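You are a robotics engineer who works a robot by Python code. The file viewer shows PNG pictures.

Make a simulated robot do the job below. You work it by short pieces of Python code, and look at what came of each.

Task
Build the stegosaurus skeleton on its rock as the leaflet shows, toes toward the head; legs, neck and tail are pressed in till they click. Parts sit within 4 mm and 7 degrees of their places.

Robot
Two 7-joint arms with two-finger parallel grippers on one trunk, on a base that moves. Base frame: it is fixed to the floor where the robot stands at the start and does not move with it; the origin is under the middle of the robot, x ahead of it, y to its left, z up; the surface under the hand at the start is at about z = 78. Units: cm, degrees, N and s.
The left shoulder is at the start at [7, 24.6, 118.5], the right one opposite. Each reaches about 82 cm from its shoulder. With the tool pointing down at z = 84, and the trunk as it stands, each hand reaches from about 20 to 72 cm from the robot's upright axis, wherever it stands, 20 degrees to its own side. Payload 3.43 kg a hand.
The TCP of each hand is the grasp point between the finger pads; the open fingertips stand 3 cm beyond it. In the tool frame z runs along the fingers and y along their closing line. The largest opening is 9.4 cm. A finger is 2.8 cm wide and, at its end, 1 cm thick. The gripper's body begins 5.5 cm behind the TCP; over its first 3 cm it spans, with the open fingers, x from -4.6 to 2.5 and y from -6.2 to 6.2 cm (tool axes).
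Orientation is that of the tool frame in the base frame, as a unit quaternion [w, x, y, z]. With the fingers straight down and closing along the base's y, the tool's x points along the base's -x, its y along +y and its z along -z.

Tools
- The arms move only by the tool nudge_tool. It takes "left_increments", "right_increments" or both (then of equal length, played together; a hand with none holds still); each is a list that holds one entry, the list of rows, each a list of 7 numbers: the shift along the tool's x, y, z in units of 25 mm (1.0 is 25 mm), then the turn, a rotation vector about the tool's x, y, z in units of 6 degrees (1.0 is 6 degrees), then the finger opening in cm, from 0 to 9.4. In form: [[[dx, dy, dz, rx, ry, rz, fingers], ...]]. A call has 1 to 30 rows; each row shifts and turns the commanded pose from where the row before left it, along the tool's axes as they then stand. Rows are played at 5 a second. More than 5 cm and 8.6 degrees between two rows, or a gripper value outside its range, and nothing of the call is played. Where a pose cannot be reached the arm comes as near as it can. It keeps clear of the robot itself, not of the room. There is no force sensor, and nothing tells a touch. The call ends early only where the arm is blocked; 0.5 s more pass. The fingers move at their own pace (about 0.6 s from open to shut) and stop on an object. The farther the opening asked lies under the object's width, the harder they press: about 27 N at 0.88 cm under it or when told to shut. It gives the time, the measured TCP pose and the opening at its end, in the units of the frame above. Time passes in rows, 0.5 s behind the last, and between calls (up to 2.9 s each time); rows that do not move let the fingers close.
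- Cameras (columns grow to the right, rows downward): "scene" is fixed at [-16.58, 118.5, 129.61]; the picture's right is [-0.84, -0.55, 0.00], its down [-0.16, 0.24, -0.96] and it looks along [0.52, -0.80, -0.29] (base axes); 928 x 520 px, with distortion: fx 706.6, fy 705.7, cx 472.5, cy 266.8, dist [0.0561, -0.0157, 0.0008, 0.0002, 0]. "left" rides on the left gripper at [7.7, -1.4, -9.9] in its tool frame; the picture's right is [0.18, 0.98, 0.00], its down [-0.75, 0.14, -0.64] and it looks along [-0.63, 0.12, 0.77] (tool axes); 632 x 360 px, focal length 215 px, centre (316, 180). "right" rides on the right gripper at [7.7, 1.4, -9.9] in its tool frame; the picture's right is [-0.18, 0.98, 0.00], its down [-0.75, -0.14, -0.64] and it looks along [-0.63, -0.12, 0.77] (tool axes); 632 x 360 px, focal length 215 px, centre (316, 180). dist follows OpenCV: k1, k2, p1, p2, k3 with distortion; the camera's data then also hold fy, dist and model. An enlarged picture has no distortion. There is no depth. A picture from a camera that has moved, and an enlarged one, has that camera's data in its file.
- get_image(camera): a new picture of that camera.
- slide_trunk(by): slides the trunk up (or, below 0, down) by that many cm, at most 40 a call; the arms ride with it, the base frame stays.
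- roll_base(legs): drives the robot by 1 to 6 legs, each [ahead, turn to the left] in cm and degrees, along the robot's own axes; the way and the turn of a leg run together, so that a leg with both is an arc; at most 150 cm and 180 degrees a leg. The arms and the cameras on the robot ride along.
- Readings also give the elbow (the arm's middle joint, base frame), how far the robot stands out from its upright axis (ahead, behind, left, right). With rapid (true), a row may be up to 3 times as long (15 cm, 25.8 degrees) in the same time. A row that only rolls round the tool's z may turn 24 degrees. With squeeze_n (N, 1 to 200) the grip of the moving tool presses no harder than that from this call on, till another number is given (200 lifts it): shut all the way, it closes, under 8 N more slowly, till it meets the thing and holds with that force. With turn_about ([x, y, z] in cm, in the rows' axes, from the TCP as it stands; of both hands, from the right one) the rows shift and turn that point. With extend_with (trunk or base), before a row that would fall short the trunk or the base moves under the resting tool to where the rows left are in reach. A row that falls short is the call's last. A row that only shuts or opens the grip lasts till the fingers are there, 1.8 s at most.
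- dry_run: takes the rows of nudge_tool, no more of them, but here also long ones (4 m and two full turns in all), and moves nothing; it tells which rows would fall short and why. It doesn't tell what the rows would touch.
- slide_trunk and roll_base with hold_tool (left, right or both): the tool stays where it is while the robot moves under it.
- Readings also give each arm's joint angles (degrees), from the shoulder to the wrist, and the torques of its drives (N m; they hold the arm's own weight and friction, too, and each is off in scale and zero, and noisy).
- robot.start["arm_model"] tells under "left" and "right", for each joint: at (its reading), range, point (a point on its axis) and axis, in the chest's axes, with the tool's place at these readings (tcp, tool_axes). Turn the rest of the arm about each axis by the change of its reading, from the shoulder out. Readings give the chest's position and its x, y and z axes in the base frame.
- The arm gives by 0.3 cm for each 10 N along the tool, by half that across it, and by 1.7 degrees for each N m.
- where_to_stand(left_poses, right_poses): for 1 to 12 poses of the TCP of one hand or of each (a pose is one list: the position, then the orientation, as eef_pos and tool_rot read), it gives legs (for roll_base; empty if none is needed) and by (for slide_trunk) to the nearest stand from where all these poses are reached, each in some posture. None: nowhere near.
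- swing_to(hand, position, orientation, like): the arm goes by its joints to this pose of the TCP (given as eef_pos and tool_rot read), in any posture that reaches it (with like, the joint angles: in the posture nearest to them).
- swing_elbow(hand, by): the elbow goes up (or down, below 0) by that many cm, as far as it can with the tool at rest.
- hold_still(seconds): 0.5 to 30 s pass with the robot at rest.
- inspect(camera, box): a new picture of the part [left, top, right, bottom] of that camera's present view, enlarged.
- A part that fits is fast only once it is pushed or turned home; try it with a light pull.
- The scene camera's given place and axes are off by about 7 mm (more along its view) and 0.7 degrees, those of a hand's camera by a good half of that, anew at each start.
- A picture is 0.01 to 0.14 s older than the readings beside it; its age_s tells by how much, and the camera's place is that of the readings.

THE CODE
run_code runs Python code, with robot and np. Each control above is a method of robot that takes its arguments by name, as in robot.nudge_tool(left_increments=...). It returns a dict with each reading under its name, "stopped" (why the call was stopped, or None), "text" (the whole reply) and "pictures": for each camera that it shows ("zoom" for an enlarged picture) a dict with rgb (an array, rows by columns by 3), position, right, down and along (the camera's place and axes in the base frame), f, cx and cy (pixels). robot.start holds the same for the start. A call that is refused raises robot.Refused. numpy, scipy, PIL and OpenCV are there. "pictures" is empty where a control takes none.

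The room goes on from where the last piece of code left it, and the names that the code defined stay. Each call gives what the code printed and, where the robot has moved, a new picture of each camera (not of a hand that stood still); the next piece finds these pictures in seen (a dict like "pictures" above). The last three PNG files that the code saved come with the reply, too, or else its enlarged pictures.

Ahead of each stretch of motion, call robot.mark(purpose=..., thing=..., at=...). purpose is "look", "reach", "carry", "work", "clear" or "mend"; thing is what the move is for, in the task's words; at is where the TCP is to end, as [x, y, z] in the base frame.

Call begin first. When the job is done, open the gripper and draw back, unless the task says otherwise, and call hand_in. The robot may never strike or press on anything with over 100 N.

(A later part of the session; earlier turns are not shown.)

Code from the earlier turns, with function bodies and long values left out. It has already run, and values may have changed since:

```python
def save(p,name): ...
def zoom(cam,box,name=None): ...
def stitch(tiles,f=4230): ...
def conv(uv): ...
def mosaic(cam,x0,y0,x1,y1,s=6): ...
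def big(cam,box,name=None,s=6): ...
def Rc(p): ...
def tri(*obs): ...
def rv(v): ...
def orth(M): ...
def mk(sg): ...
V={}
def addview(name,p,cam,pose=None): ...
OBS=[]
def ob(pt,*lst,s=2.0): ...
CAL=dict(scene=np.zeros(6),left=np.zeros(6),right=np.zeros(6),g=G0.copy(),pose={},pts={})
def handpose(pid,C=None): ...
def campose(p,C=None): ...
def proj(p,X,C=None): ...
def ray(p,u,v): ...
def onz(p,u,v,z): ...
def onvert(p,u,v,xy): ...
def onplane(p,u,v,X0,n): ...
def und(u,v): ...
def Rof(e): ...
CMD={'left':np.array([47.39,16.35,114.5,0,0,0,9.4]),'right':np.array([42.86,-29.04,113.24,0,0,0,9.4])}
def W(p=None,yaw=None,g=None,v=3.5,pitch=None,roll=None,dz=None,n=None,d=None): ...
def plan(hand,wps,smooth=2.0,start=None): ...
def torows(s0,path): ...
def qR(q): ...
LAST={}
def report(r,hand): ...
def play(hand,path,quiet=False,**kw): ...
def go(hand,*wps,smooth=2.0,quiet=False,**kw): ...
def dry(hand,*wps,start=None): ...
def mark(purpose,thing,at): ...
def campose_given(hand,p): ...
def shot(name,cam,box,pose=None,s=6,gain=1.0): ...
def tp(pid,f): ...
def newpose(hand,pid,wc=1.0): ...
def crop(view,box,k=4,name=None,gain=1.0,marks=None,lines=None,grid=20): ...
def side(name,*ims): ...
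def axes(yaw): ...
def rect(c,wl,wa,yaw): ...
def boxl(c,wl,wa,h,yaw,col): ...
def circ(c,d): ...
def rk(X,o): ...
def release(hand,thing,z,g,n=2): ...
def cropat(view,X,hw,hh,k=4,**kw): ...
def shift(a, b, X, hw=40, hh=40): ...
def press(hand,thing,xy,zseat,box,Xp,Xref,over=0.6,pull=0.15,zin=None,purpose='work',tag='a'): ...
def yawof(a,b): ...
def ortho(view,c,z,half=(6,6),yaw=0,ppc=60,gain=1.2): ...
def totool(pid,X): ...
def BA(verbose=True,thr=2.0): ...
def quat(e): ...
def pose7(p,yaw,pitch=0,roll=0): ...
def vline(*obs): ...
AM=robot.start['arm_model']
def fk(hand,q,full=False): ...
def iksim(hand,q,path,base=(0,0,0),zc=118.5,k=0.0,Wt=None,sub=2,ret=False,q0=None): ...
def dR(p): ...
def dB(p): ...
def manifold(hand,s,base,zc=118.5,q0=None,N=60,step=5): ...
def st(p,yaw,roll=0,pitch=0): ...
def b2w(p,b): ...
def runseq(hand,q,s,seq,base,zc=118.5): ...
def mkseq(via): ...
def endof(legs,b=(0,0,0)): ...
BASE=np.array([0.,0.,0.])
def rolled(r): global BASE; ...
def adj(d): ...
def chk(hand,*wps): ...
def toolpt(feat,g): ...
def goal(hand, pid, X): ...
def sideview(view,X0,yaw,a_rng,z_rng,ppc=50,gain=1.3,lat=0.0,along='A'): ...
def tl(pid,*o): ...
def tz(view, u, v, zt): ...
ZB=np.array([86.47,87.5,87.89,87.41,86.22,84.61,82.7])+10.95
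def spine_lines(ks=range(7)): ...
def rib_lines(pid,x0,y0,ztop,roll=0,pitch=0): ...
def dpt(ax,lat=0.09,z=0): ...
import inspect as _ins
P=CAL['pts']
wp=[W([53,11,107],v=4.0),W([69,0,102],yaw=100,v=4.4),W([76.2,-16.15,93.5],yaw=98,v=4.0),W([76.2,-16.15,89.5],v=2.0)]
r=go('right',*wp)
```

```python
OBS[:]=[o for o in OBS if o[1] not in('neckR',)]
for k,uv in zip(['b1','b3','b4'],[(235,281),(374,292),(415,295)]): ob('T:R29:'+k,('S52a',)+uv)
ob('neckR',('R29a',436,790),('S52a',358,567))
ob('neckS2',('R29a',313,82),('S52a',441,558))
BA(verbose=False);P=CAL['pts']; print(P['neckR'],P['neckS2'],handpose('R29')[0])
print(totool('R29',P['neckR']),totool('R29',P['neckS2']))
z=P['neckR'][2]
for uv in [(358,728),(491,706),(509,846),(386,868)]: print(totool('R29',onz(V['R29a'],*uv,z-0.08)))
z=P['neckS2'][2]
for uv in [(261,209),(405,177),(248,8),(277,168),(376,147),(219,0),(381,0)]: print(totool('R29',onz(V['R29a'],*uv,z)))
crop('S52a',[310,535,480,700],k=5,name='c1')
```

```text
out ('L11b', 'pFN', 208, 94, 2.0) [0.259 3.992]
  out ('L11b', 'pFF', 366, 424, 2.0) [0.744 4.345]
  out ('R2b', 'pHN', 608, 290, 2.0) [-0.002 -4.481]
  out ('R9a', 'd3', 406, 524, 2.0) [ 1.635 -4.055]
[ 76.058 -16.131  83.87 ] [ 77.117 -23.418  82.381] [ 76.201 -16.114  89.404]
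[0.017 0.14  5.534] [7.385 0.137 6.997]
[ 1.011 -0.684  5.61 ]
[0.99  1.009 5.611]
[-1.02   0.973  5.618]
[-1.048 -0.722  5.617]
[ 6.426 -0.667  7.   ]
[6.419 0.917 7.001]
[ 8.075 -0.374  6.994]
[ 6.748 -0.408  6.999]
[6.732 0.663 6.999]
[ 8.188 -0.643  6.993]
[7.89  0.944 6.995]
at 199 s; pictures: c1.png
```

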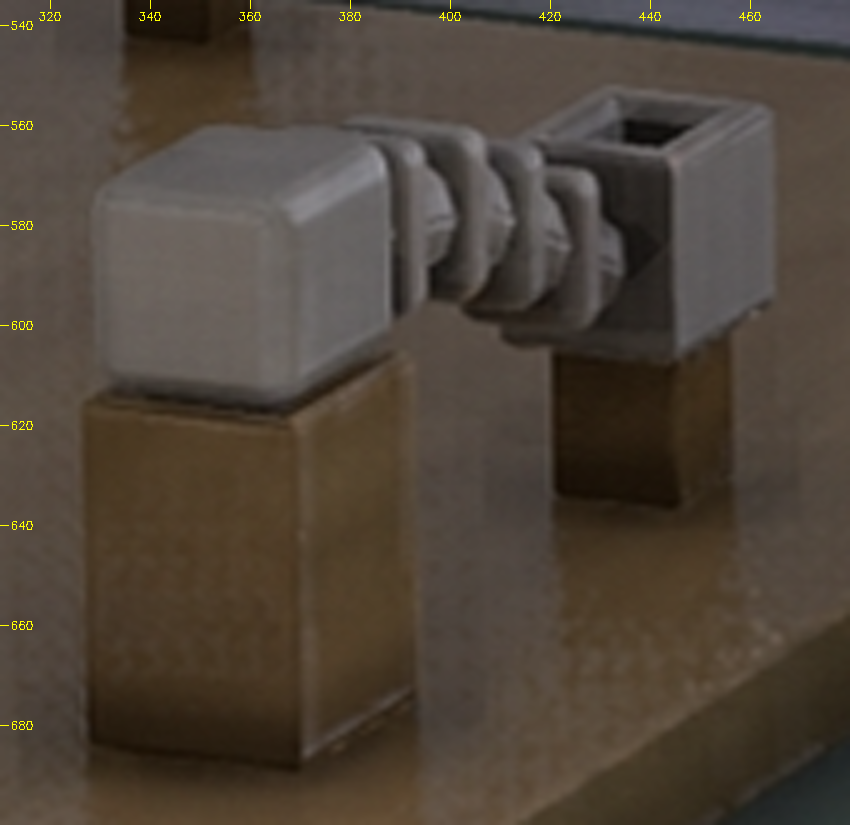

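```python
t,Rm=handpose('R29')
X=t+Rm@np.array([-0.017,0.142,5.53]); X[2]=82.12+3.2
g=goal('right','R29',X); print(X,g)
mark('reach','neck',list(g))
r=go('right',W([g[0],g[1],87.6],v=1.8),W(g,v=1.1),W(n=1),W(g=0,n=1),W(n=2),smooth=1)
newpose('right','R30')
shot('R30a','right',[260,0,380,170],pose='R30')
shot('S53a','scene',[400,160,554,290])
```

```text
[ 76.052 -16.098  85.32 ] [ 76.051 -16.134  85.416]
right t=201.4 cmd [ 76.051 -16.134  85.416  98.      0.      0.      0.   ] read-cmd [ 0.159  0.084 -0.096] rot [0.064 0.248 0.189] grip 1.72
   q [100.7, 40.8, 50.5, 85.5, -58.4, -69.1, -26.0] tq [15.36, 0.0, 7.55, -2.04, 0.05, -0.05, -0.08] elbow [56.75, -37.7, 121.23] chest [16.41, -5.03, 118.76] stopped None
R30 cam-cmd [-0.088  0.053 -0.018] read-cmd [ 0.159  0.084 -0.096] rot [0.027 0.249 0.198]
R30a (1030, 730, 3)
S53a (786, 938, 3)
at 201 s; pictures: scene, right, R30a.png, S53a.png
```

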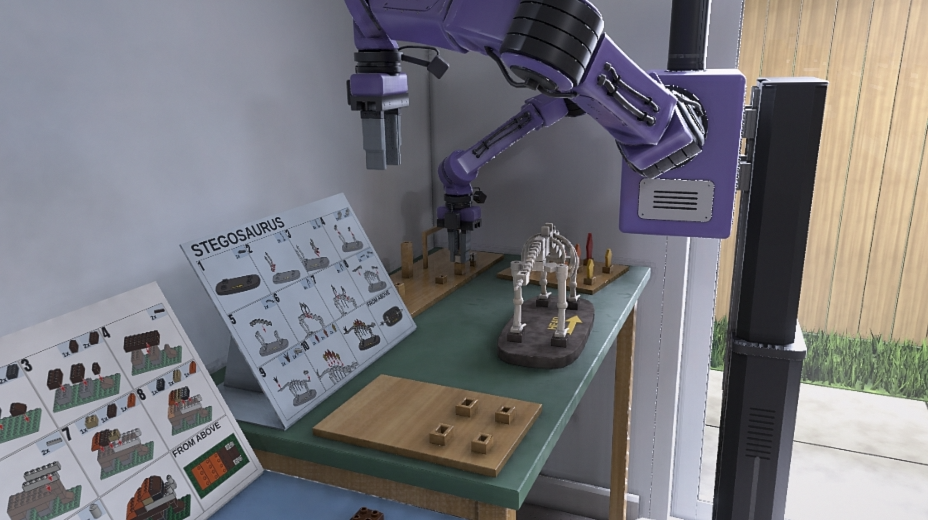

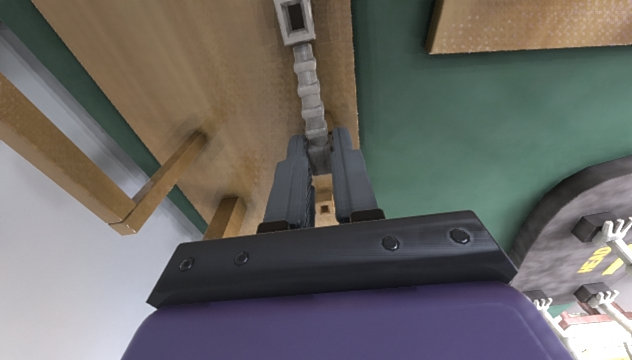

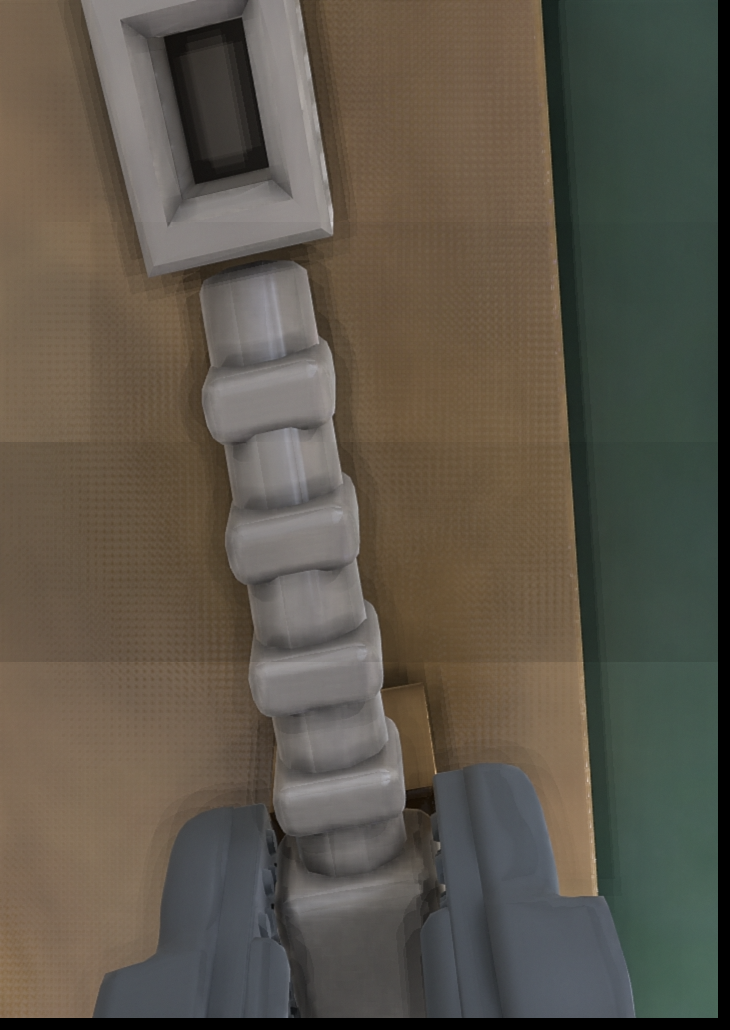

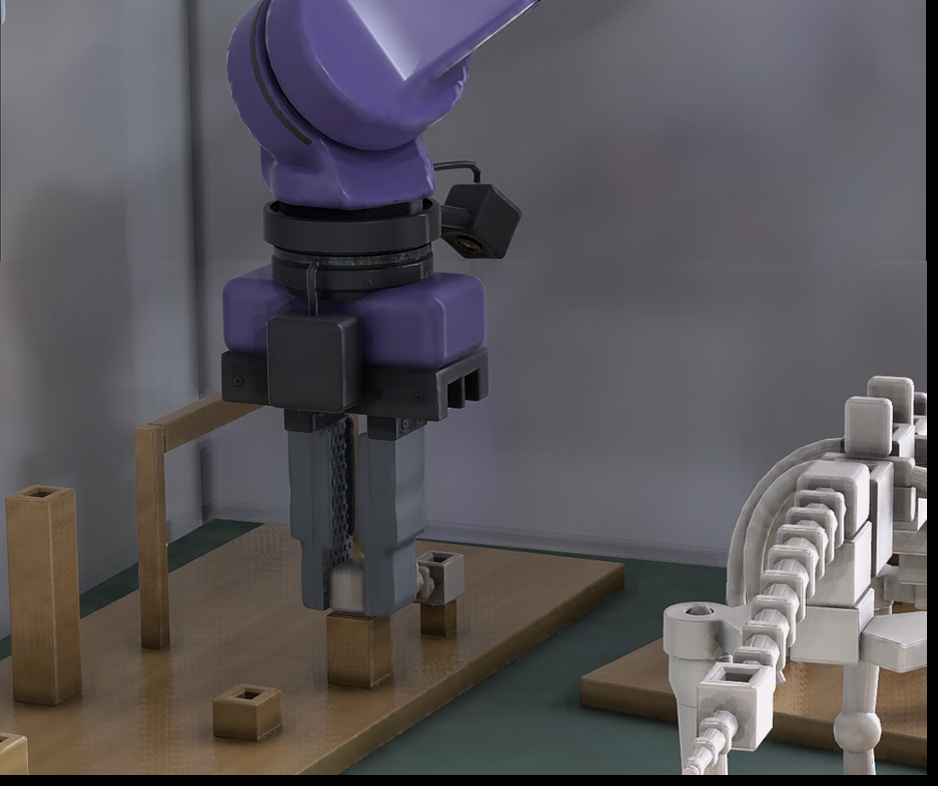

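```python
for k,uv in zip(['b1','b3','b4'],[(238,381),(377,394),(418,398)]): ob('T:R30:'+k,('S53a',)+uv)
ob('T3x',('R30a',0,0)); OBS[:]=[o for o in OBS if o[1]!='T3x']
BA(verbose=False);P=CAL['pts']
print(handpose('R30')[0], totool('R30',P['neckR']), totool('R30',P['neckS2']))
print(totool('R30',onz(V['R30a'],147,276,82.44)),totool('R30',onz(V['R30a'],334,236,82.44)))
Xc=np.array([56,-32,83.])
for k in V:
    try:
        u=proj(V[k],Xc)
    except Exception as e: continue
    h,w=V[k]['rgb'].shape[:2]
    d=(Xc-np.array(V[k]['position']))@np.array(V[k]['along'])
    if d>0 and 0<u[0]<w and 0<u[1]<h: print(k,np.round(u),(h,w),round(V[k]['f']/d,1))
```

```text
out ('L11b', 'pFN', 208, 94, 2.0) [0.253 3.997]
  out ('L11b', 'pFF', 366, 424, 2.0) [0.74  4.348]
  out ('R2b', 'pHN', 608, 290, 2.0) [-0.006 -4.483]
  out ('R9a', 'd3', 406, 524, 2.0) [ 1.635 -4.057]
[ 76.089 -16.077  85.372] [0.052 0.033 1.501] [7.416 0.018 2.983]
[ 6.394 -0.8    2.922] [6.382 0.802 2.928]
S_far [1225.  326.] (727, 1684) 24.5
L0b [ 92. 235.] (930, 1410) 23.6
R0 [343. 543.] (930, 1618) 19.4
R0f [663. 143.] (770, 1490) 19.4
S2b [689. 207.] (906, 938) 24.5
S3b [689. 207.] (906, 938) 24.5
S4b [689. 207.] (906, 938) 24.5
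S6b [570. 207.] (906, 938) 24.5
S7b [570.  28.] (643, 938) 24.5
S9b [570. 207.] (906, 938) 24.5
Pa [573.  28.] (518, 928) 24.7
Pb [573.  28.] (518, 928) 24.7
Pc [573.  28.] (518, 928) 24.7
S11b [570. 207.] (906, 938) 24.5
S12b [570. 207.] (906, 938) 24.5
S13b [570. 207.] (906, 938) 24.5
S16a [570. 326.] (528, 938) 24.5
S17a [570. 326.] (528, 938) 24.5
S19a [570. 326.] (643, 938) 24.5
L14b [ 77. 444.] (1560, 960) 50.9
S20a [570. 326.] (643, 938) 24.5
S21a [570. 326.] (643, 938) 24.5
Sw [ 33. 261.] (929, 938) 10.2
R0w [947. 408.] (759, 999) 14.5
S22a [751. 865.] (1085, 939) 24.6
S25a [570. 506.] (786, 938) 24.5
S26a [570. 506.] (786, 938) 24.5
S27a [570. 506.] (786, 938) 24.5
S30a [570. 565.] (786, 938) 24.5
S31a [570. 386.] (607, 938) 24.5
S32a [570. 386.] (607, 938) 24.5
S35a [570. 565.] (786, 938) 24.5
S36a [570. 386.] (607, 938) 24.5
S37a [570. 386.] (607, 938) 24.5
S39a [570. 565.] (786, 938) 24.5
S40a [570. 386.] (607, 938) 24.5
S41a [570. 386.] (607, 938) 24.5
S43a [570. 565.] (786, 938) 24.5
S44a [570. 386.] (607, 938) 24.5
S45a [570. 386.] (607, 938) 24.5
S47a [630. 506.] (846, 938) 24.5
S48a [332. 326.] (528, 938) 24.5
S48b [570. 565.] (786, 938) 24.5
S49a [570. 565.] (786, 938) 24.5
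S51a [511. 744.] (1025, 938) 24.6
at 201 s; pictures: none, as the robot has not moved
```

```python
crop('S_far',[1020,180,1480,480],k=3,name='c1',grid=20)
crop('R0',[200,380,520,760],k=4,name='c2',grid=20)
crop('L14b',[0,0,500,1000],k=1.5 if False else 2,name='c3',grid=50)
```

```text
at 201 s; pictures: c1.png, c2.png, c3.png
```

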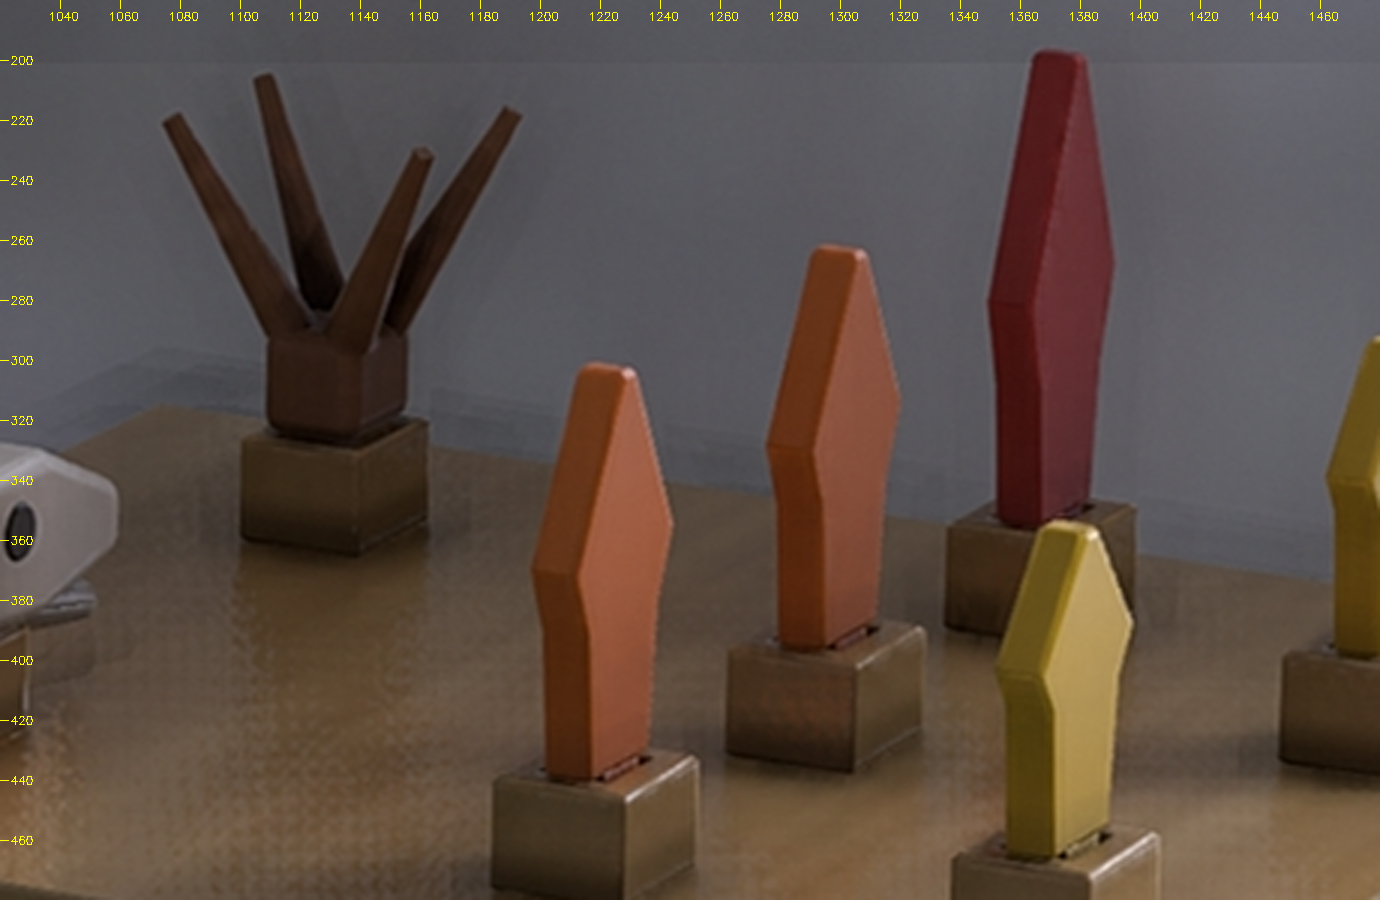

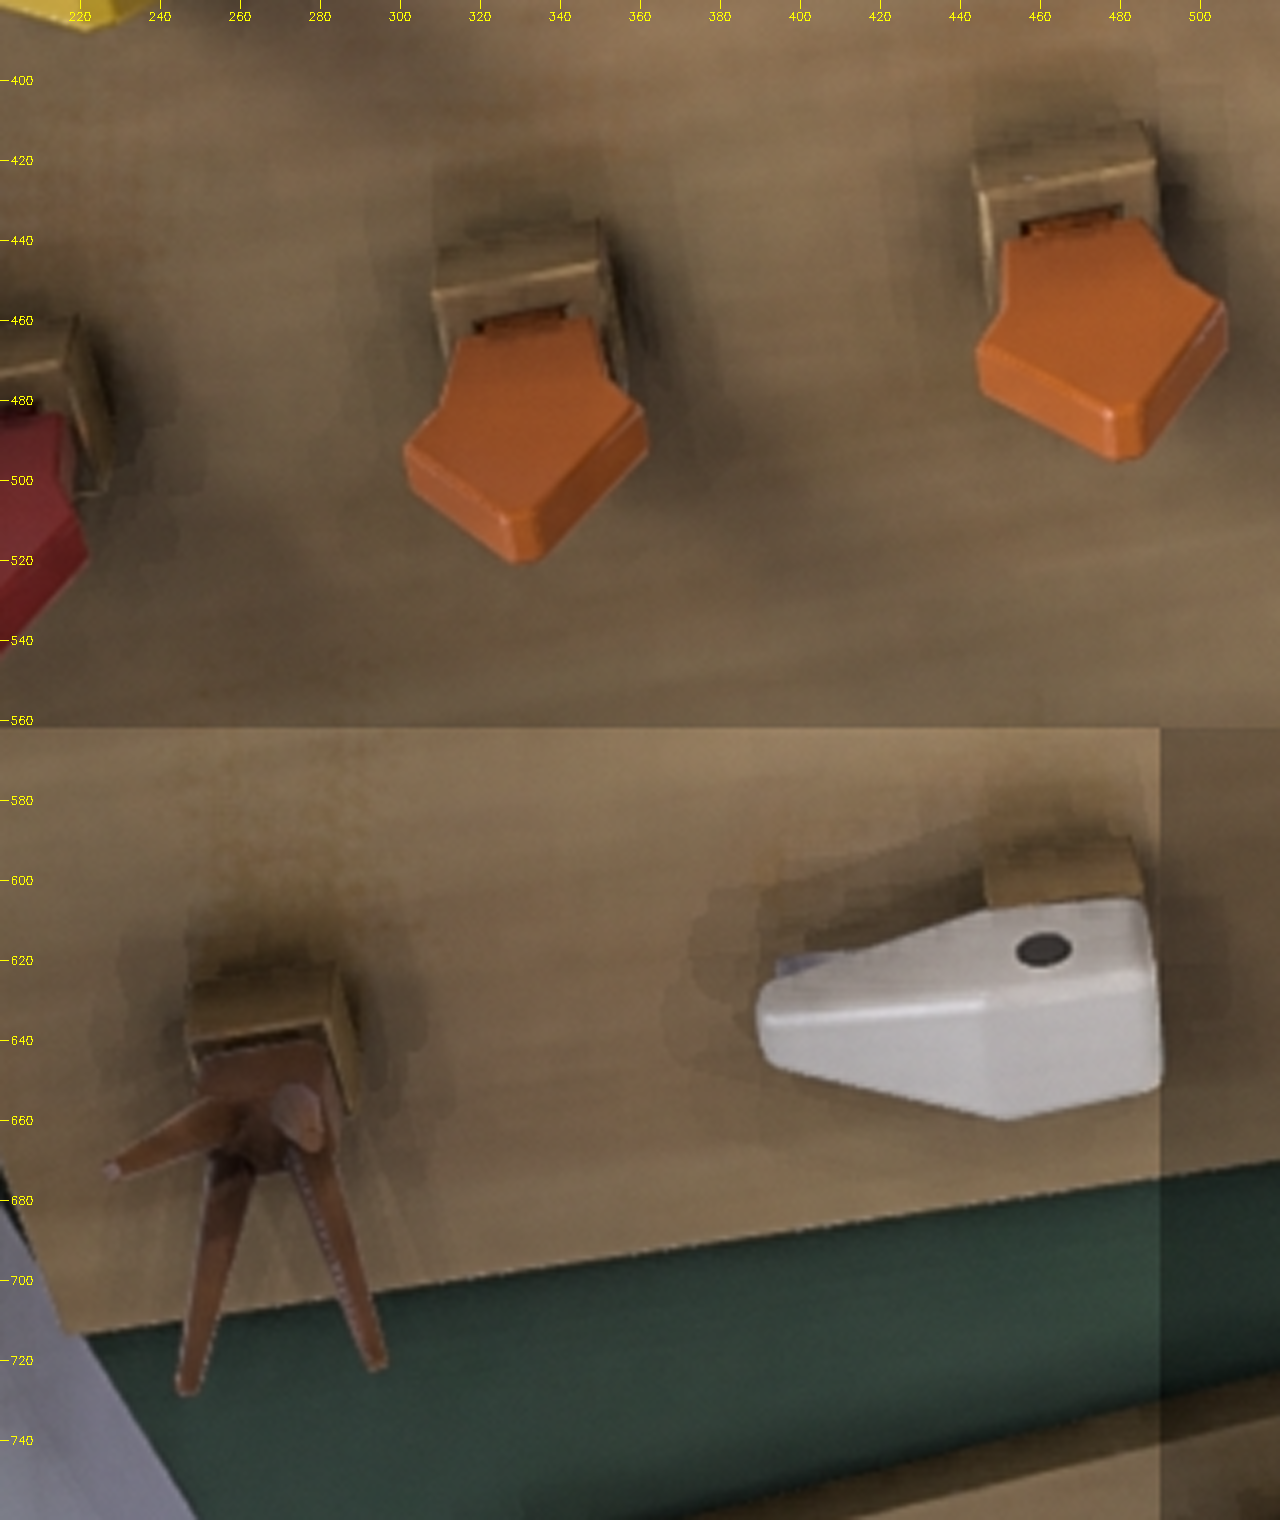

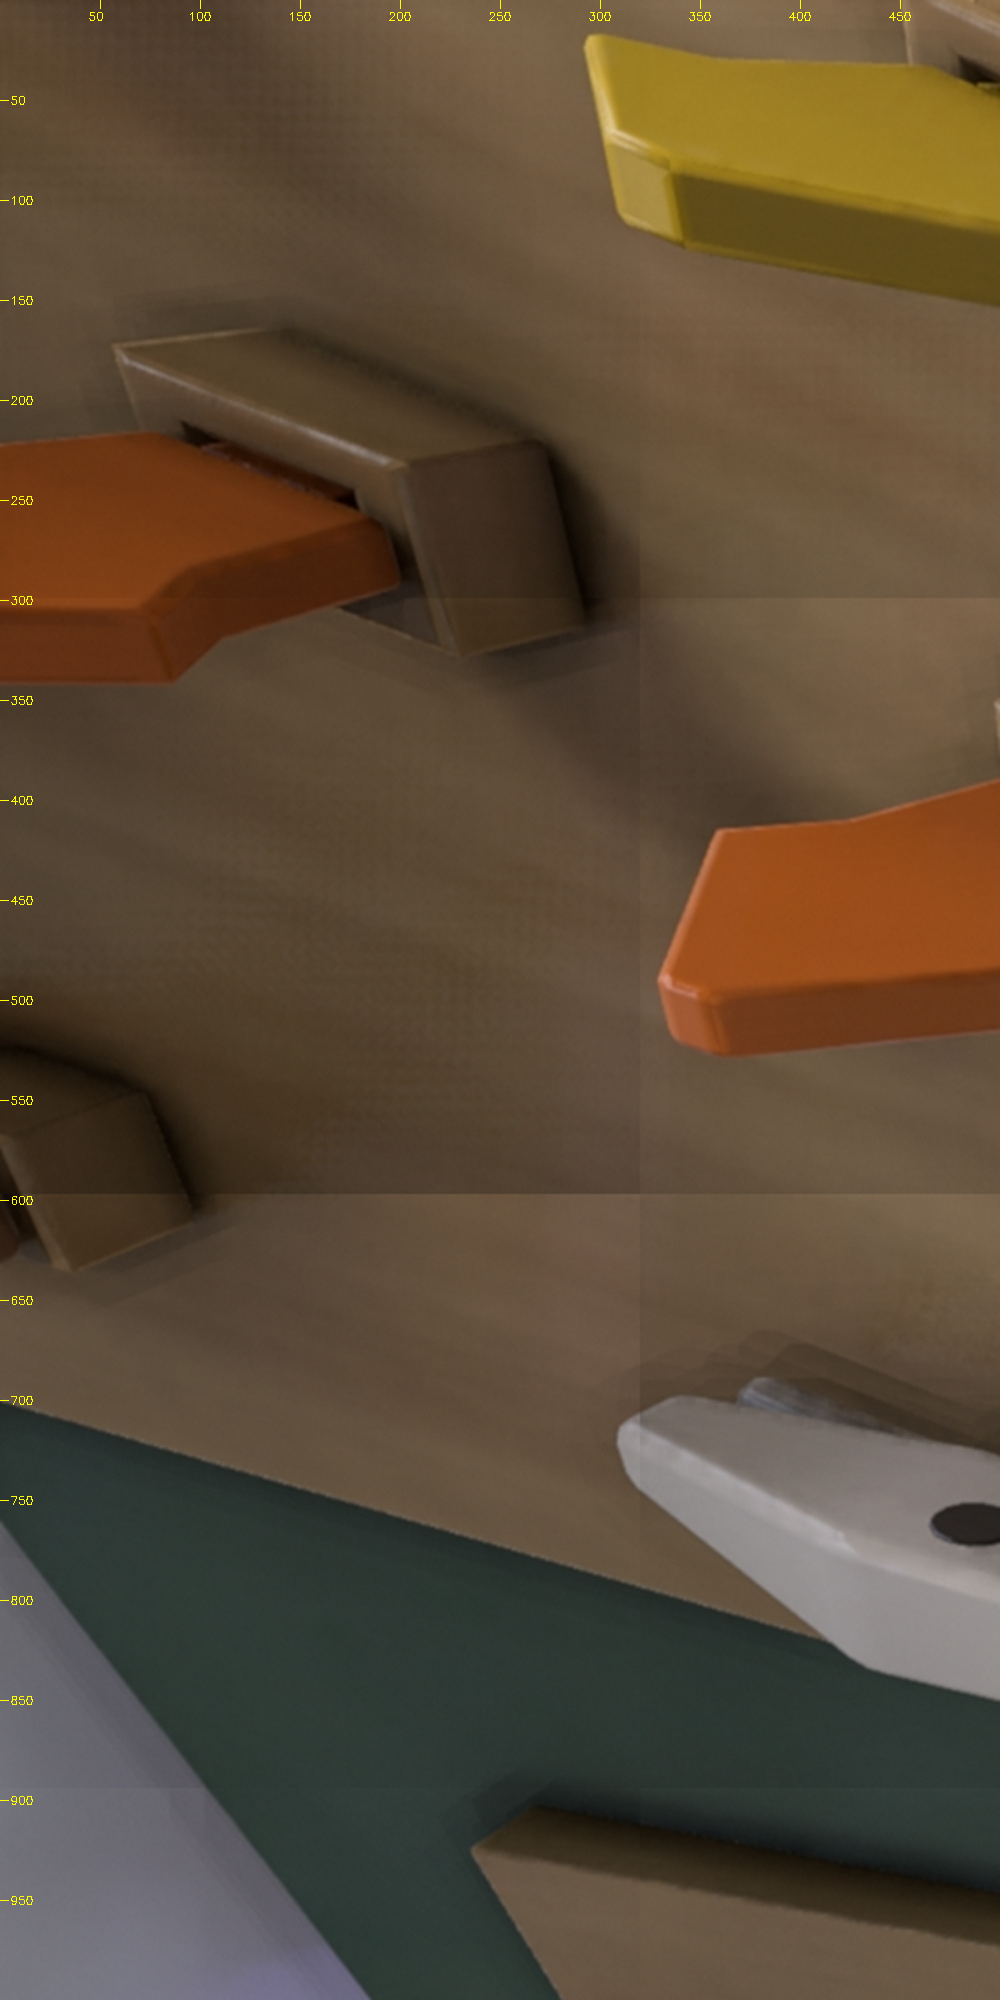

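```python
crop('S_far',[940,280,1560,520],k=2,name='c1',grid=20)
crop('R0',[80,200,560,600],k=3,name='c2',grid=20)
def T(*o):
    X,e=tri(*[(V[v],a,b) for v,a,b in o]); return np.round(X,2),np.round(e,2)
print('spike tips')
print(T(('S_far',1077,219),('R0',294.5,721)))
print(T(('S_far',1108,205),('R0',247,727)))
print(T(('S_far',1161,231),('R0',278,664),('R20b',708,214)))
print(T(('S_far',1191,217),('R0',227.5,672)))
print('orange tops')
print(T(('S_far',1222,302),('R0',481,488),('L14b',348,510)))
print(T(('S_far',1300,263),('R0',331,514)))
```

```text
spike tips
(array([ 65.3 , -36.59,  85.32]), array([0., 0.]))
(array([ 65.25, -39.36,  85.33]), array([0.02, 0.02]))
(array([ 62.34, -37.04,  84.1 ]), array([1.2 , 0.26, 1.12]))
(array([ 61.3 , -39.41,  85.29]), array([0.02, 0.02]))
orange tops
(array([ 52.78, -24.98,  86.11]), array([0.02, 0.01, 0.02]))
(array([ 52.77, -31.96,  86.11]), array([0., 0.]))
at 201 s; pictures: c1.png, c2.png
```

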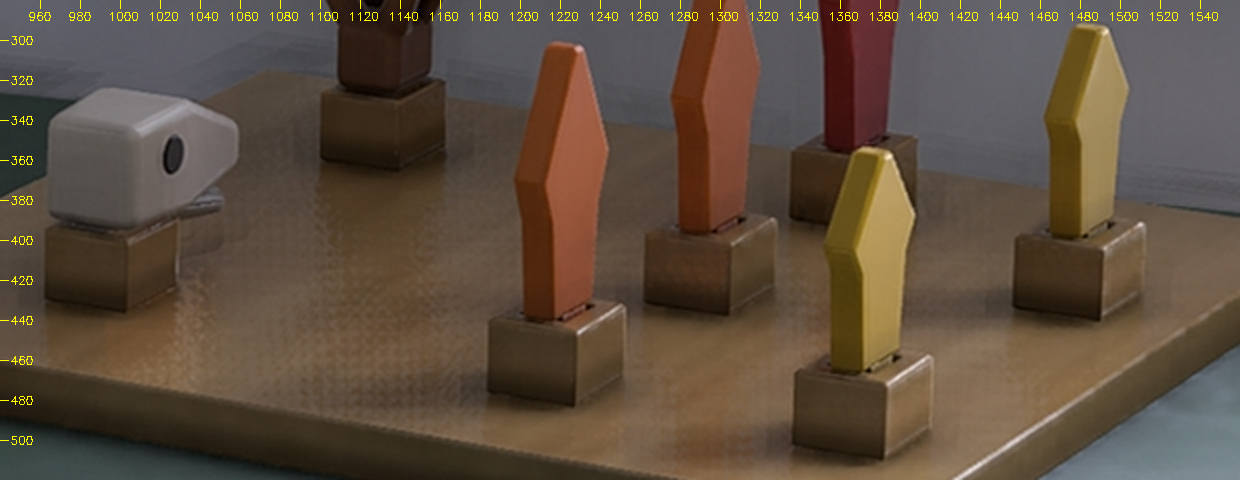

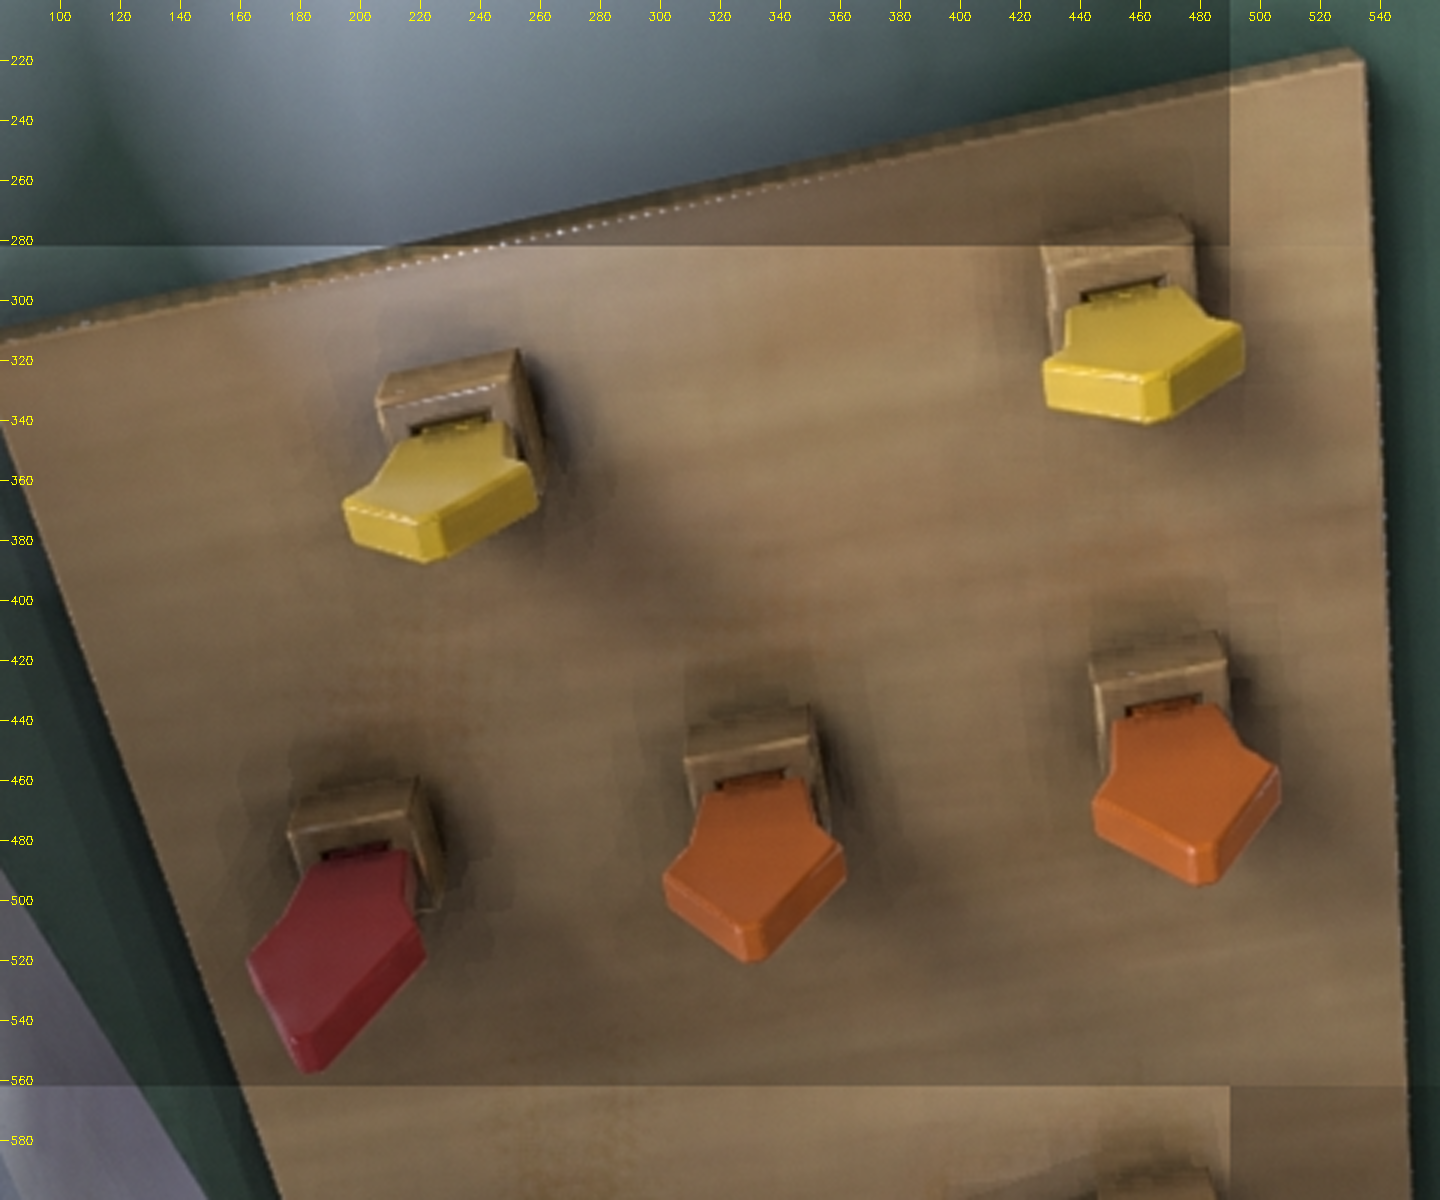

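```python
print('spike4',T(('S_far',1161,231),('R0',278,664)))
print('spike R20b?',T(('S_far',1077,219),('R0',294.5,721),('R20b',708,214)))
print('yel1',T(('S_far',1375,355),('R0',465.5,332)))
print('yel2',T(('S_far',1486,293),('R0',222.5,379)))
print('red',T(('S_far',1373,198),('R0',184,551)))
# stand corners (near +y, -x corner: top and bottom)
for nm,a,b in [('o1',(1228,446),(489,421)),('o2',(1305,401),(350,445)),('y1',(1383,470),(478,279)),('y2',(1491,403),(253,326)),('spk',(1140,330),(281,634)),('skull',(1002,396),(485.5,602))]:
    print(nm,T(('S_far',)+a,('R0',)+b))
# spike block
print('blk',T(('S_far',1138,326),('R0',280,641)))
for uv in [(1110,321),(1138,326),(1155,316)]: print(onz(V['S_far'],*uv,80.72))
print('spike block top',onvert(V['S_far'],1138,297,(62.7,-37.2)))
for p in [[63.3,-38,85],[52.8,-38.9,87],[46.8,-36,85]]: print(dR(np.array(p)))
print([k for k in V if k[0] not in 'RSL' or '_' in k])
shot('S54a','scene',[200,240,420,400],s=5)
```

```text
spike4 (array([ 61.28, -36.57,  85.3 ]), array([0.03, 0.03]))
spike R20b? (array([ 65.29, -36.59,  85.33]), array([0.02, 0.01, 0.02]))
yel1 (array([ 46.29, -24.94,  84.95]), array([0.02, 0.02]))
yel2 (array([ 46.24, -35.46,  84.95]), array([0., 0.]))
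red (array([ 52.76, -38.89,  87.32]), array([0.01, 0.01]))
o1 (array([ 51.87, -23.88,  80.73]), array([0.03, 0.03]))
o2 (array([ 51.83, -30.86,  80.76]), array([0.02, 0.02]))
y1 (array([ 45.35, -23.86,  80.82]), array([0.01, 0.01]))
y2 (array([ 45.37, -34.25,  80.81]), array([0.04, 0.04]))
spk (array([ 62.36, -36.94,  80.74]), array([0.02, 0.02]))
skull (array([ 62.35, -24.9 ,  80.85]), array([0.06, 0.06]))
blk (array([ 62.63, -37.09,  80.89]), array([0.07, 0.07]))
[ 64.18  -37.633  80.72 ]
[ 62.784 -37.535  80.72 ]
[ 62.892 -39.335  80.72 ]
spike block top [ 62.654 -37.224  82.096]
8.6934
9.666300000000001
13.5819
['S_legs', 'S_far', 'S_rock', 'S_fing', 'Pa', 'Pb', 'Pc']
S54a (806, 1108, 3)
at 201 s; pictures: S54a.png
```

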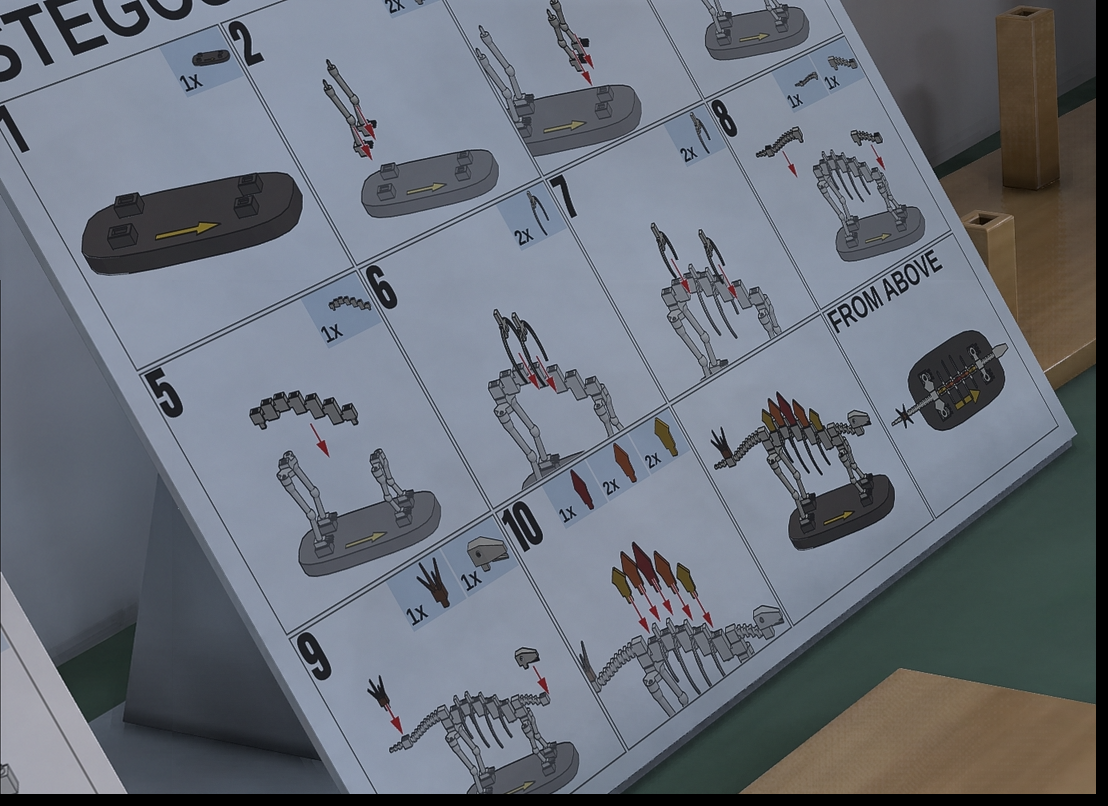

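```python
import dis, io, contextlib
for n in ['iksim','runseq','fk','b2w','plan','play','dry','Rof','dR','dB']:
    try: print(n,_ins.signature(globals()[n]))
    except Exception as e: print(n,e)
def disx(f):
    s=io.StringIO()
    with contextlib.redirect_stdout(s): dis.dis(f)
    out=[]
    for l in s.getvalue().splitlines():
        if '(' in l: out.append(l[l.index('(')+1:].rstrip(')'))
        elif any(t in l for t in ('BINARY_SUBSCR','RETURN','CALL','BUILD_','UNPACK','FOR_ITER')): out.append('<'+' '.join(l.split()[-2:])+'>')
    return ' '.join(out)
for n in ['chk','runseq','iksim','st']:
    print(n,':',disx(globals()[n])[:3800]); print()
```

```text
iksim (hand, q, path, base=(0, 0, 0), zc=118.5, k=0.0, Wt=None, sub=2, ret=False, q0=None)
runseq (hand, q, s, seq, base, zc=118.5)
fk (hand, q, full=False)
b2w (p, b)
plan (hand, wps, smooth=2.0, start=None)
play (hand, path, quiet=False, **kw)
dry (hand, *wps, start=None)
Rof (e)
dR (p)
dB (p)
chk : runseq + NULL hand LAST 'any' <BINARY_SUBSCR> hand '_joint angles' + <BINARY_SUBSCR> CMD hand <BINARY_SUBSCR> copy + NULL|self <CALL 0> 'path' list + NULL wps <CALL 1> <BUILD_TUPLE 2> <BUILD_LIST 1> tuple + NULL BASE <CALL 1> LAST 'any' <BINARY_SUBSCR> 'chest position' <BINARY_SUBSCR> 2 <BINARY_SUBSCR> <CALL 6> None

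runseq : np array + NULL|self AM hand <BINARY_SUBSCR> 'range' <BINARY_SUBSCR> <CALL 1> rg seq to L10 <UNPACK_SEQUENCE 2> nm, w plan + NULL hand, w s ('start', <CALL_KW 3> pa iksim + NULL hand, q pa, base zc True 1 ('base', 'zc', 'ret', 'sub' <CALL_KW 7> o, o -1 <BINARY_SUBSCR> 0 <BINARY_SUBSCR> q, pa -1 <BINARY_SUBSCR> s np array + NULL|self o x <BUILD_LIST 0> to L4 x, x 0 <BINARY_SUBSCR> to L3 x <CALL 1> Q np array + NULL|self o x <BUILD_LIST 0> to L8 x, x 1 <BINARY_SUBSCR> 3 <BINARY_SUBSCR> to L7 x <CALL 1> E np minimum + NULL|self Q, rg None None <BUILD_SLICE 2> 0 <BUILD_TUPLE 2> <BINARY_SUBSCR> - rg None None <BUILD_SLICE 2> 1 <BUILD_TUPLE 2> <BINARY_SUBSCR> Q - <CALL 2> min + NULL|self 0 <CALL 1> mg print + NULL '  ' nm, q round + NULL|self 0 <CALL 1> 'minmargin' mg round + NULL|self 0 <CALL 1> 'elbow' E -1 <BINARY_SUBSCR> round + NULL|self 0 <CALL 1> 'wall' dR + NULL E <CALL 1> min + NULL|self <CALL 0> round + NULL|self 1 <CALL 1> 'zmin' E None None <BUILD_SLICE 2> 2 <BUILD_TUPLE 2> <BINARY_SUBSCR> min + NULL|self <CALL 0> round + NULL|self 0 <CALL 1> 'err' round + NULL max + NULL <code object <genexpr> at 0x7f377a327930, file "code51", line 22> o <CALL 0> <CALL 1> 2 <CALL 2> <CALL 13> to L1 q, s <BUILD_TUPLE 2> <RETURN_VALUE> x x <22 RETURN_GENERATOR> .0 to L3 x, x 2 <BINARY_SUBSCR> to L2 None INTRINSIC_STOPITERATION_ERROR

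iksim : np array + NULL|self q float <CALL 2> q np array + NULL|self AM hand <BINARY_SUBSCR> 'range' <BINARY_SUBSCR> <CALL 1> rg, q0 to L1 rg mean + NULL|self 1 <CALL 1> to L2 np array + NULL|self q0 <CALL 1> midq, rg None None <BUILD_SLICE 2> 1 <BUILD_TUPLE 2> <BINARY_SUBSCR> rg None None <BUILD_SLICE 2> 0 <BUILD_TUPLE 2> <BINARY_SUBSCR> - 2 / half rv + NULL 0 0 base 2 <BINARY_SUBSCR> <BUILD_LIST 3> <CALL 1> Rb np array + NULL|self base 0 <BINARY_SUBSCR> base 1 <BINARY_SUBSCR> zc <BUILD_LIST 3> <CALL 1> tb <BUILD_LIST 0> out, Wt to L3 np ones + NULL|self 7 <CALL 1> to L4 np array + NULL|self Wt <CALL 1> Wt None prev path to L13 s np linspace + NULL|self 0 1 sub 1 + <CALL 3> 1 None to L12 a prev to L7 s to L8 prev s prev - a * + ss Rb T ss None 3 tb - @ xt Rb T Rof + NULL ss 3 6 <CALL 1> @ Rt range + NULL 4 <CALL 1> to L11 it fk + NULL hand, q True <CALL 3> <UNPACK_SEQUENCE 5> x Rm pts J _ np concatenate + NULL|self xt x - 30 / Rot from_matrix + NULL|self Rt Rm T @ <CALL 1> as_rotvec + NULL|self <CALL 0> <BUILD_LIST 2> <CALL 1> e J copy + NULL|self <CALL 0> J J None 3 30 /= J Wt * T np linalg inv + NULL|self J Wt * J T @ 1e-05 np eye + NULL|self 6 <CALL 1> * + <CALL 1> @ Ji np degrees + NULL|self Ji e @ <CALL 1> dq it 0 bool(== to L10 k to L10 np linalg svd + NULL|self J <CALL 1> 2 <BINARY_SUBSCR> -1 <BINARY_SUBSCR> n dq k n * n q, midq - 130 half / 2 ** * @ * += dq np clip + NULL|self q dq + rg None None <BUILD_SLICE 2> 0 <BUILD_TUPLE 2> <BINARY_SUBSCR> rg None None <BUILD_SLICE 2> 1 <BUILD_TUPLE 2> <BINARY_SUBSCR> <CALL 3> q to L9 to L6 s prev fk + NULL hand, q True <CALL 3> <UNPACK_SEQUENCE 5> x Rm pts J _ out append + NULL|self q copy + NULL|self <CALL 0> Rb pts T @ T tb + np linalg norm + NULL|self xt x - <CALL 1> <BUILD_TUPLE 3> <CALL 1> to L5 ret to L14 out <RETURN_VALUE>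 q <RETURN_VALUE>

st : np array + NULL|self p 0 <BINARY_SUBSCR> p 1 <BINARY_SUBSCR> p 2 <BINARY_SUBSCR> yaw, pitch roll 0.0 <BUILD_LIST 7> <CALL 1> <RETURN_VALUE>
at 201 s; pictures: none, as the robot has not moved
```

```python
import time
PL={'o1':np.array([52.78,-24.98,86.11]),'o2':np.array([52.77,-31.96,86.11]),'red':np.array([52.76,-38.9,87.32]),'y1':np.array([46.27,-24.94,84.95]),'y2':np.array([46.25,-35.42,84.95])}
SPK=np.array([63.28,-37.98,85.3]); SKU=np.array([63.27,-26.0,83.3])
rgR=np.array(AM['right']['range']); print(rgR.tolist())
def seqC():
    F=dpt(19.3); S=[]
    def pk(p,z,yaw,pitch=0): return [W([p[0],p[1],z+5],yaw=yaw,pitch=pitch,v=4.4),W([p[0],p[1],z],v=4)]
    def up(z): return [W(dz=z,v=4)]
    S.append(('neck',pk(F,96.9,106)+up(7)))
    S.append(('spk pick',[W([58,-20,102],v=4.4)]+pk(SPK,85.5,0)+up(5)))
    S.append(('spk put',[W([56,-5,104],v=4.4),W([46,18,106],v=4.4)]+pk([35.68,25.11],101.4,16)+up(5)))
    S.append(('sku pick',[W([48,15,106],v=4.4),W([58,-8,100],v=4.4)]+pk(SKU,84.3,90)+up(5)))
    S.append(('sku put',pk([46.45,-12.3],95.7,106)+up(5)))
    for nm,i,pt in [('red',3,20),('o2',2,0),('o1',4,0),('y2',1,0),('y1',5,0)]:
        p=PL[nm]; z=p[2]+0.5
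        S.append((nm+' pick',[W([52,-18,103],v=4.4)]+pk(p,z,90,pt)+up(5)))
        d=dpt(3.2*i); zz=ZB[i]+z-80.78
        S.append((nm+' put',[W([52,-14,105],v=4.4)]+pk(d,zz,106,pt)+up(5)))
    return S
def evalC(legs,dz=0,verbose=False,k=0.0,carry=[74,-14,100]):
    q=np.array(LAST['any']['right_joint angles']); s=CMD['right'].copy()
    pa=plan('right',[W(dz=4,v=4),W(carry,v=4)],start=s); o=iksim('right',q,pa,base=tuple(BASE),zc=118.5,ret=True,sub=1,k=k); q=o[-1][0]; s=pa[-1].copy()
    b=np.array(endof(legs,tuple(BASE)))
    c,sn=np.cos(np.radians(b[2]-BASE[2])),np.sin(np.radians(b[2]-BASE[2]))
    d=s[:2]-BASE[:2]; s[:2]=b[:2]+np.array([c*d[0]-sn*d[1],sn*d[0]+c*d[1]]); s[3]+=b[2]-BASE[2]; s[2]+=dz
    mm=np.full(7,999.); wl=999; er=0
    for nm,w in seqC():
        pa=plan('right',w,start=s); o=iksim('right',q,pa,base=tuple(b),zc=118.5+dz,ret=True,sub=1,k=k)
        q=o[-1][0]; s=pa[-1]
        Q=np.array([x[0] for x in o]); E=np.array([x[1][3] for x in o]); e=max(x[2] for x in o)
        mg=np.minimum(Q-rgR[:,0],rgR[:,1]-Q).min(0); w_=dR(E).min()
        mm=np.minimum(mm,mg); wl=min(wl,w_); er=max(er,e)
        if verbose: print('  ',nm,q.round(0),mg.round(0),'wall',round(w_,1),'E',E[-1].round(0),'err',round(e,2))
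    return b.round(1),mm.round(0),round(wl,1),round(er,2)
t0=time.time(); print(evalC([[-12,10]],verbose=True)); print(time.time()-t0)
```

```text
[[-66.0, 170.0], [-23.0, 147.0], [-147.0, 147.0], [2.0, 144.0], [-164.0, 164.0], [-164.0, 164.0], [-172.0, 172.0]]
   neck [135.  42.  54. 128. -42. -82.  14.] [ 35.  63.  93.  15. 112.  78. 157.] wall 11.8 E [ 45. -37. 134.] err 0.0
   spk pick [139.  97.  31. 104. -68. -97.  65.] [ 29.  50.  94.  16.  93.  64. 107.] wall -2.6 E [ 35. -55. 115.] err 0.0
   spk put [121. -19.  68.  65. -21. -92. 109.] [31.  3. 79. 28. 96. 67. 59.] wall -2.6 E [ 38.  -8. 131.] err 0.0
   sku pick [110.  75.  50. 106. -67. -82. -13.] [45.  6. 80. 34. 95. 73. 64.] wall 1.2 E [ 42. -49. 120.] err 0.0
   sku put [124.  63.  58. 135. -52. -94.  14.] [ 46.  71.  89.   9.  97.  70. 158.] wall 0.9 E [ 45. -45. 126.] err 0.0
   red pick [ 123.  109.   47.  130.  -72. -129.    6.] [ 41.  38.  90.   9.  85.  35. 159.] wall -3.2 E [ 29. -56. 113.] err 0.0
   red put [ 126.   13.   72.  102.  -18. -119.   38.] [ 44.  36.  75.  12.  94.  34. 134.] wall -3.3 E [ 45. -22. 135.] err 0.0
   o2 pick [ 113.  106.   55.  130.  -72. -101.   -7.] [ 44.  38.  76.  12.  87.  42. 135.] wall -3.5 E [ 30. -56. 115.] err 0.0
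   o2 put [120.  22.  78. 108. -33. -98.  30.] [ 48.  43.  69.  12.  93.  58. 142.] wall -3.5 E [ 48. -26. 132.] err 0.0
   o1 pick [106.  90.  59. 130. -72. -94.   4.] [ 50.  47.  69.  13.  87.  57. 142.] wall -2.0 E [ 37. -54. 118.] err 0.0
   o1 put [ 118.   35.   78.  119.  -37. -100.   30.] [ 51.  58.  69.  13.  94.  58. 142.] wall -1.8 E [ 49. -32. 130.] err 0.0
   y2 pick [ 105.  123.   58.  141.  -78. -103.  -12.] [ 52.  24.  70.   3.  80.  54. 143.] wall -3.6 E [ 21. -57. 113.] err 0.0
   y2 put [ 114.   16.   82.  103.  -37. -101.   34.] [ 55.  26.  65.   2.  88.  55. 138.] wall -3.6 E [ 48. -22. 130.] err 0.0
   y1 pick [ 97.  96.  63. 142. -79. -94.  11.] [ 57.  41.  66.   2.  79.  54. 138.] wall -3.0 E [ 34. -55. 117.] err 0.0
   y1 put [ 110.   42.   81.  124.  -43. -103.   31.] [ 58.  52.  66.   2.  87.  55. 141.] wall -2.8 E [ 49. -35. 126.] err 0.0
(array([ 5.2, -9.3, 25. ]), array([29.,  3., 65.,  2., 79., 34., 59.]), np.float64(-3.6), np.float64(0.0))
1.6271071434020996
at 201 s; pictures: none, as the robot has not moved
```

```python
print(disx(manifold)[:2500])
for b in [(5,-8.3,15),(0,-5,0)]:
  for nm,s in [('y2',st([46.25,-35.4,85.5],90)),('spk',st([63.28,-37.98,85.5],0))]:
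    print(b,nm)
    m=manifold('right',s,b)
```

```text
hand Rb Rt tb xt q0 to L1 q0 to L3 hand 'right' bool(== to L2 <BUILD_LIST 0> (110, 20, -45, 90, 45, -70, 80 to L3 <BUILD_LIST 0> (110, 20, 45, 90, -45, -70, 10 q0 np array + NULL|self AM hand <BINARY_SUBSCR> 'range' <BINARY_SUBSCR> <CALL 1> rg rv + NULL 0 0 base 2 <BINARY_SUBSCR> <BUILD_LIST 3> <CALL 1> Rb np array + NULL|self base 0 <BINARY_SUBSCR> base 1 <BINARY_SUBSCR> zc <BUILD_LIST 3> <CALL 1> tb Rb T s None 3 tb - @ xt Rb T Rof + NULL s 3 6 <CALL 1> @ Rt Rb Rt hand tb xt <BUILD_TUPLE 5> <code object solve at 0x55e754ef4240, file "code49", line 7> closure solve solve np array + NULL|self q0 float <CALL 2> <CALL 1> r <BUILD_LIST 0> out r to L4 out <RETURN_VALUE> (1, -1 to L9 sg r <UNPACK_SEQUENCE 3> q, J pts np linalg svd + NULL|self J <CALL 1> 2 <BINARY_SUBSCR> -1 <BINARY_SUBSCR> sg * npv range + NULL N 2 // <CALL 1> to L8 i np minimum + NULL|self q, rg None None <BUILD_SLICE 2> 0 <BUILD_TUPLE 2> <BINARY_SUBSCR> - rg None None <BUILD_SLICE 2> 1 <BUILD_TUPLE 2> <BINARY_SUBSCR> q - <CALL 2> m out append + NULL|self q copy + NULL|self <CALL 0> pts m <BUILD_TUPLE 3> <CALL 1> np linalg svd + NULL|self J <CALL 1> 2 <BINARY_SUBSCR> -1 <BINARY_SUBSCR> n n np sign + NULL|self n npv @ <CALL 1> *= n n npv, solve q, step n * 2 * + <CALL 1> rr rr to L7 to L5 rr <UNPACK_SEQUENCE 3> q, J pts to L6 to L5 out <RETURN_VALUE> range + NULL 40 <CALL 1> to L3 it fk + NULL hand q True <CALL 3> <UNPACK_SEQUENCE 5> x, Rm pts, J _ np concatenate + NULL|self xt x - 30 / Rot from_matrix + NULL|self Rt Rm T @ <CALL 1> as_rotvec + NULL|self <CALL 0> <BUILD_LIST 2> <CALL 1> e, J None 3 30 /= np abs + NULL|self e <CALL 1> max + NULL|self <CALL 0> 0.001 bool(< to L2 q, J Rb pts T @ T tb + <BUILD_TUPLE 3> <RETURN_VALUE> np degrees + NULL|self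 J T np linalg solve + NULL|self J, J T @ 0.001 np eye + NULL|self 6 <CALL 1> * + e <CALL 2> @ <CALL 1> dq, q dq min + NULL 1 20 np abs + NULL|self dq <CALL 1> max + NULL|self <CALL 0> / <CALL 2> * + q to L1 None
(5, -8.3, 15) y2
(5, -8.3, 15) spk
(0, -5, 0) y2
(0, -5, 0) spk
at 201 s; pictures: none, as the robot has not moved
```

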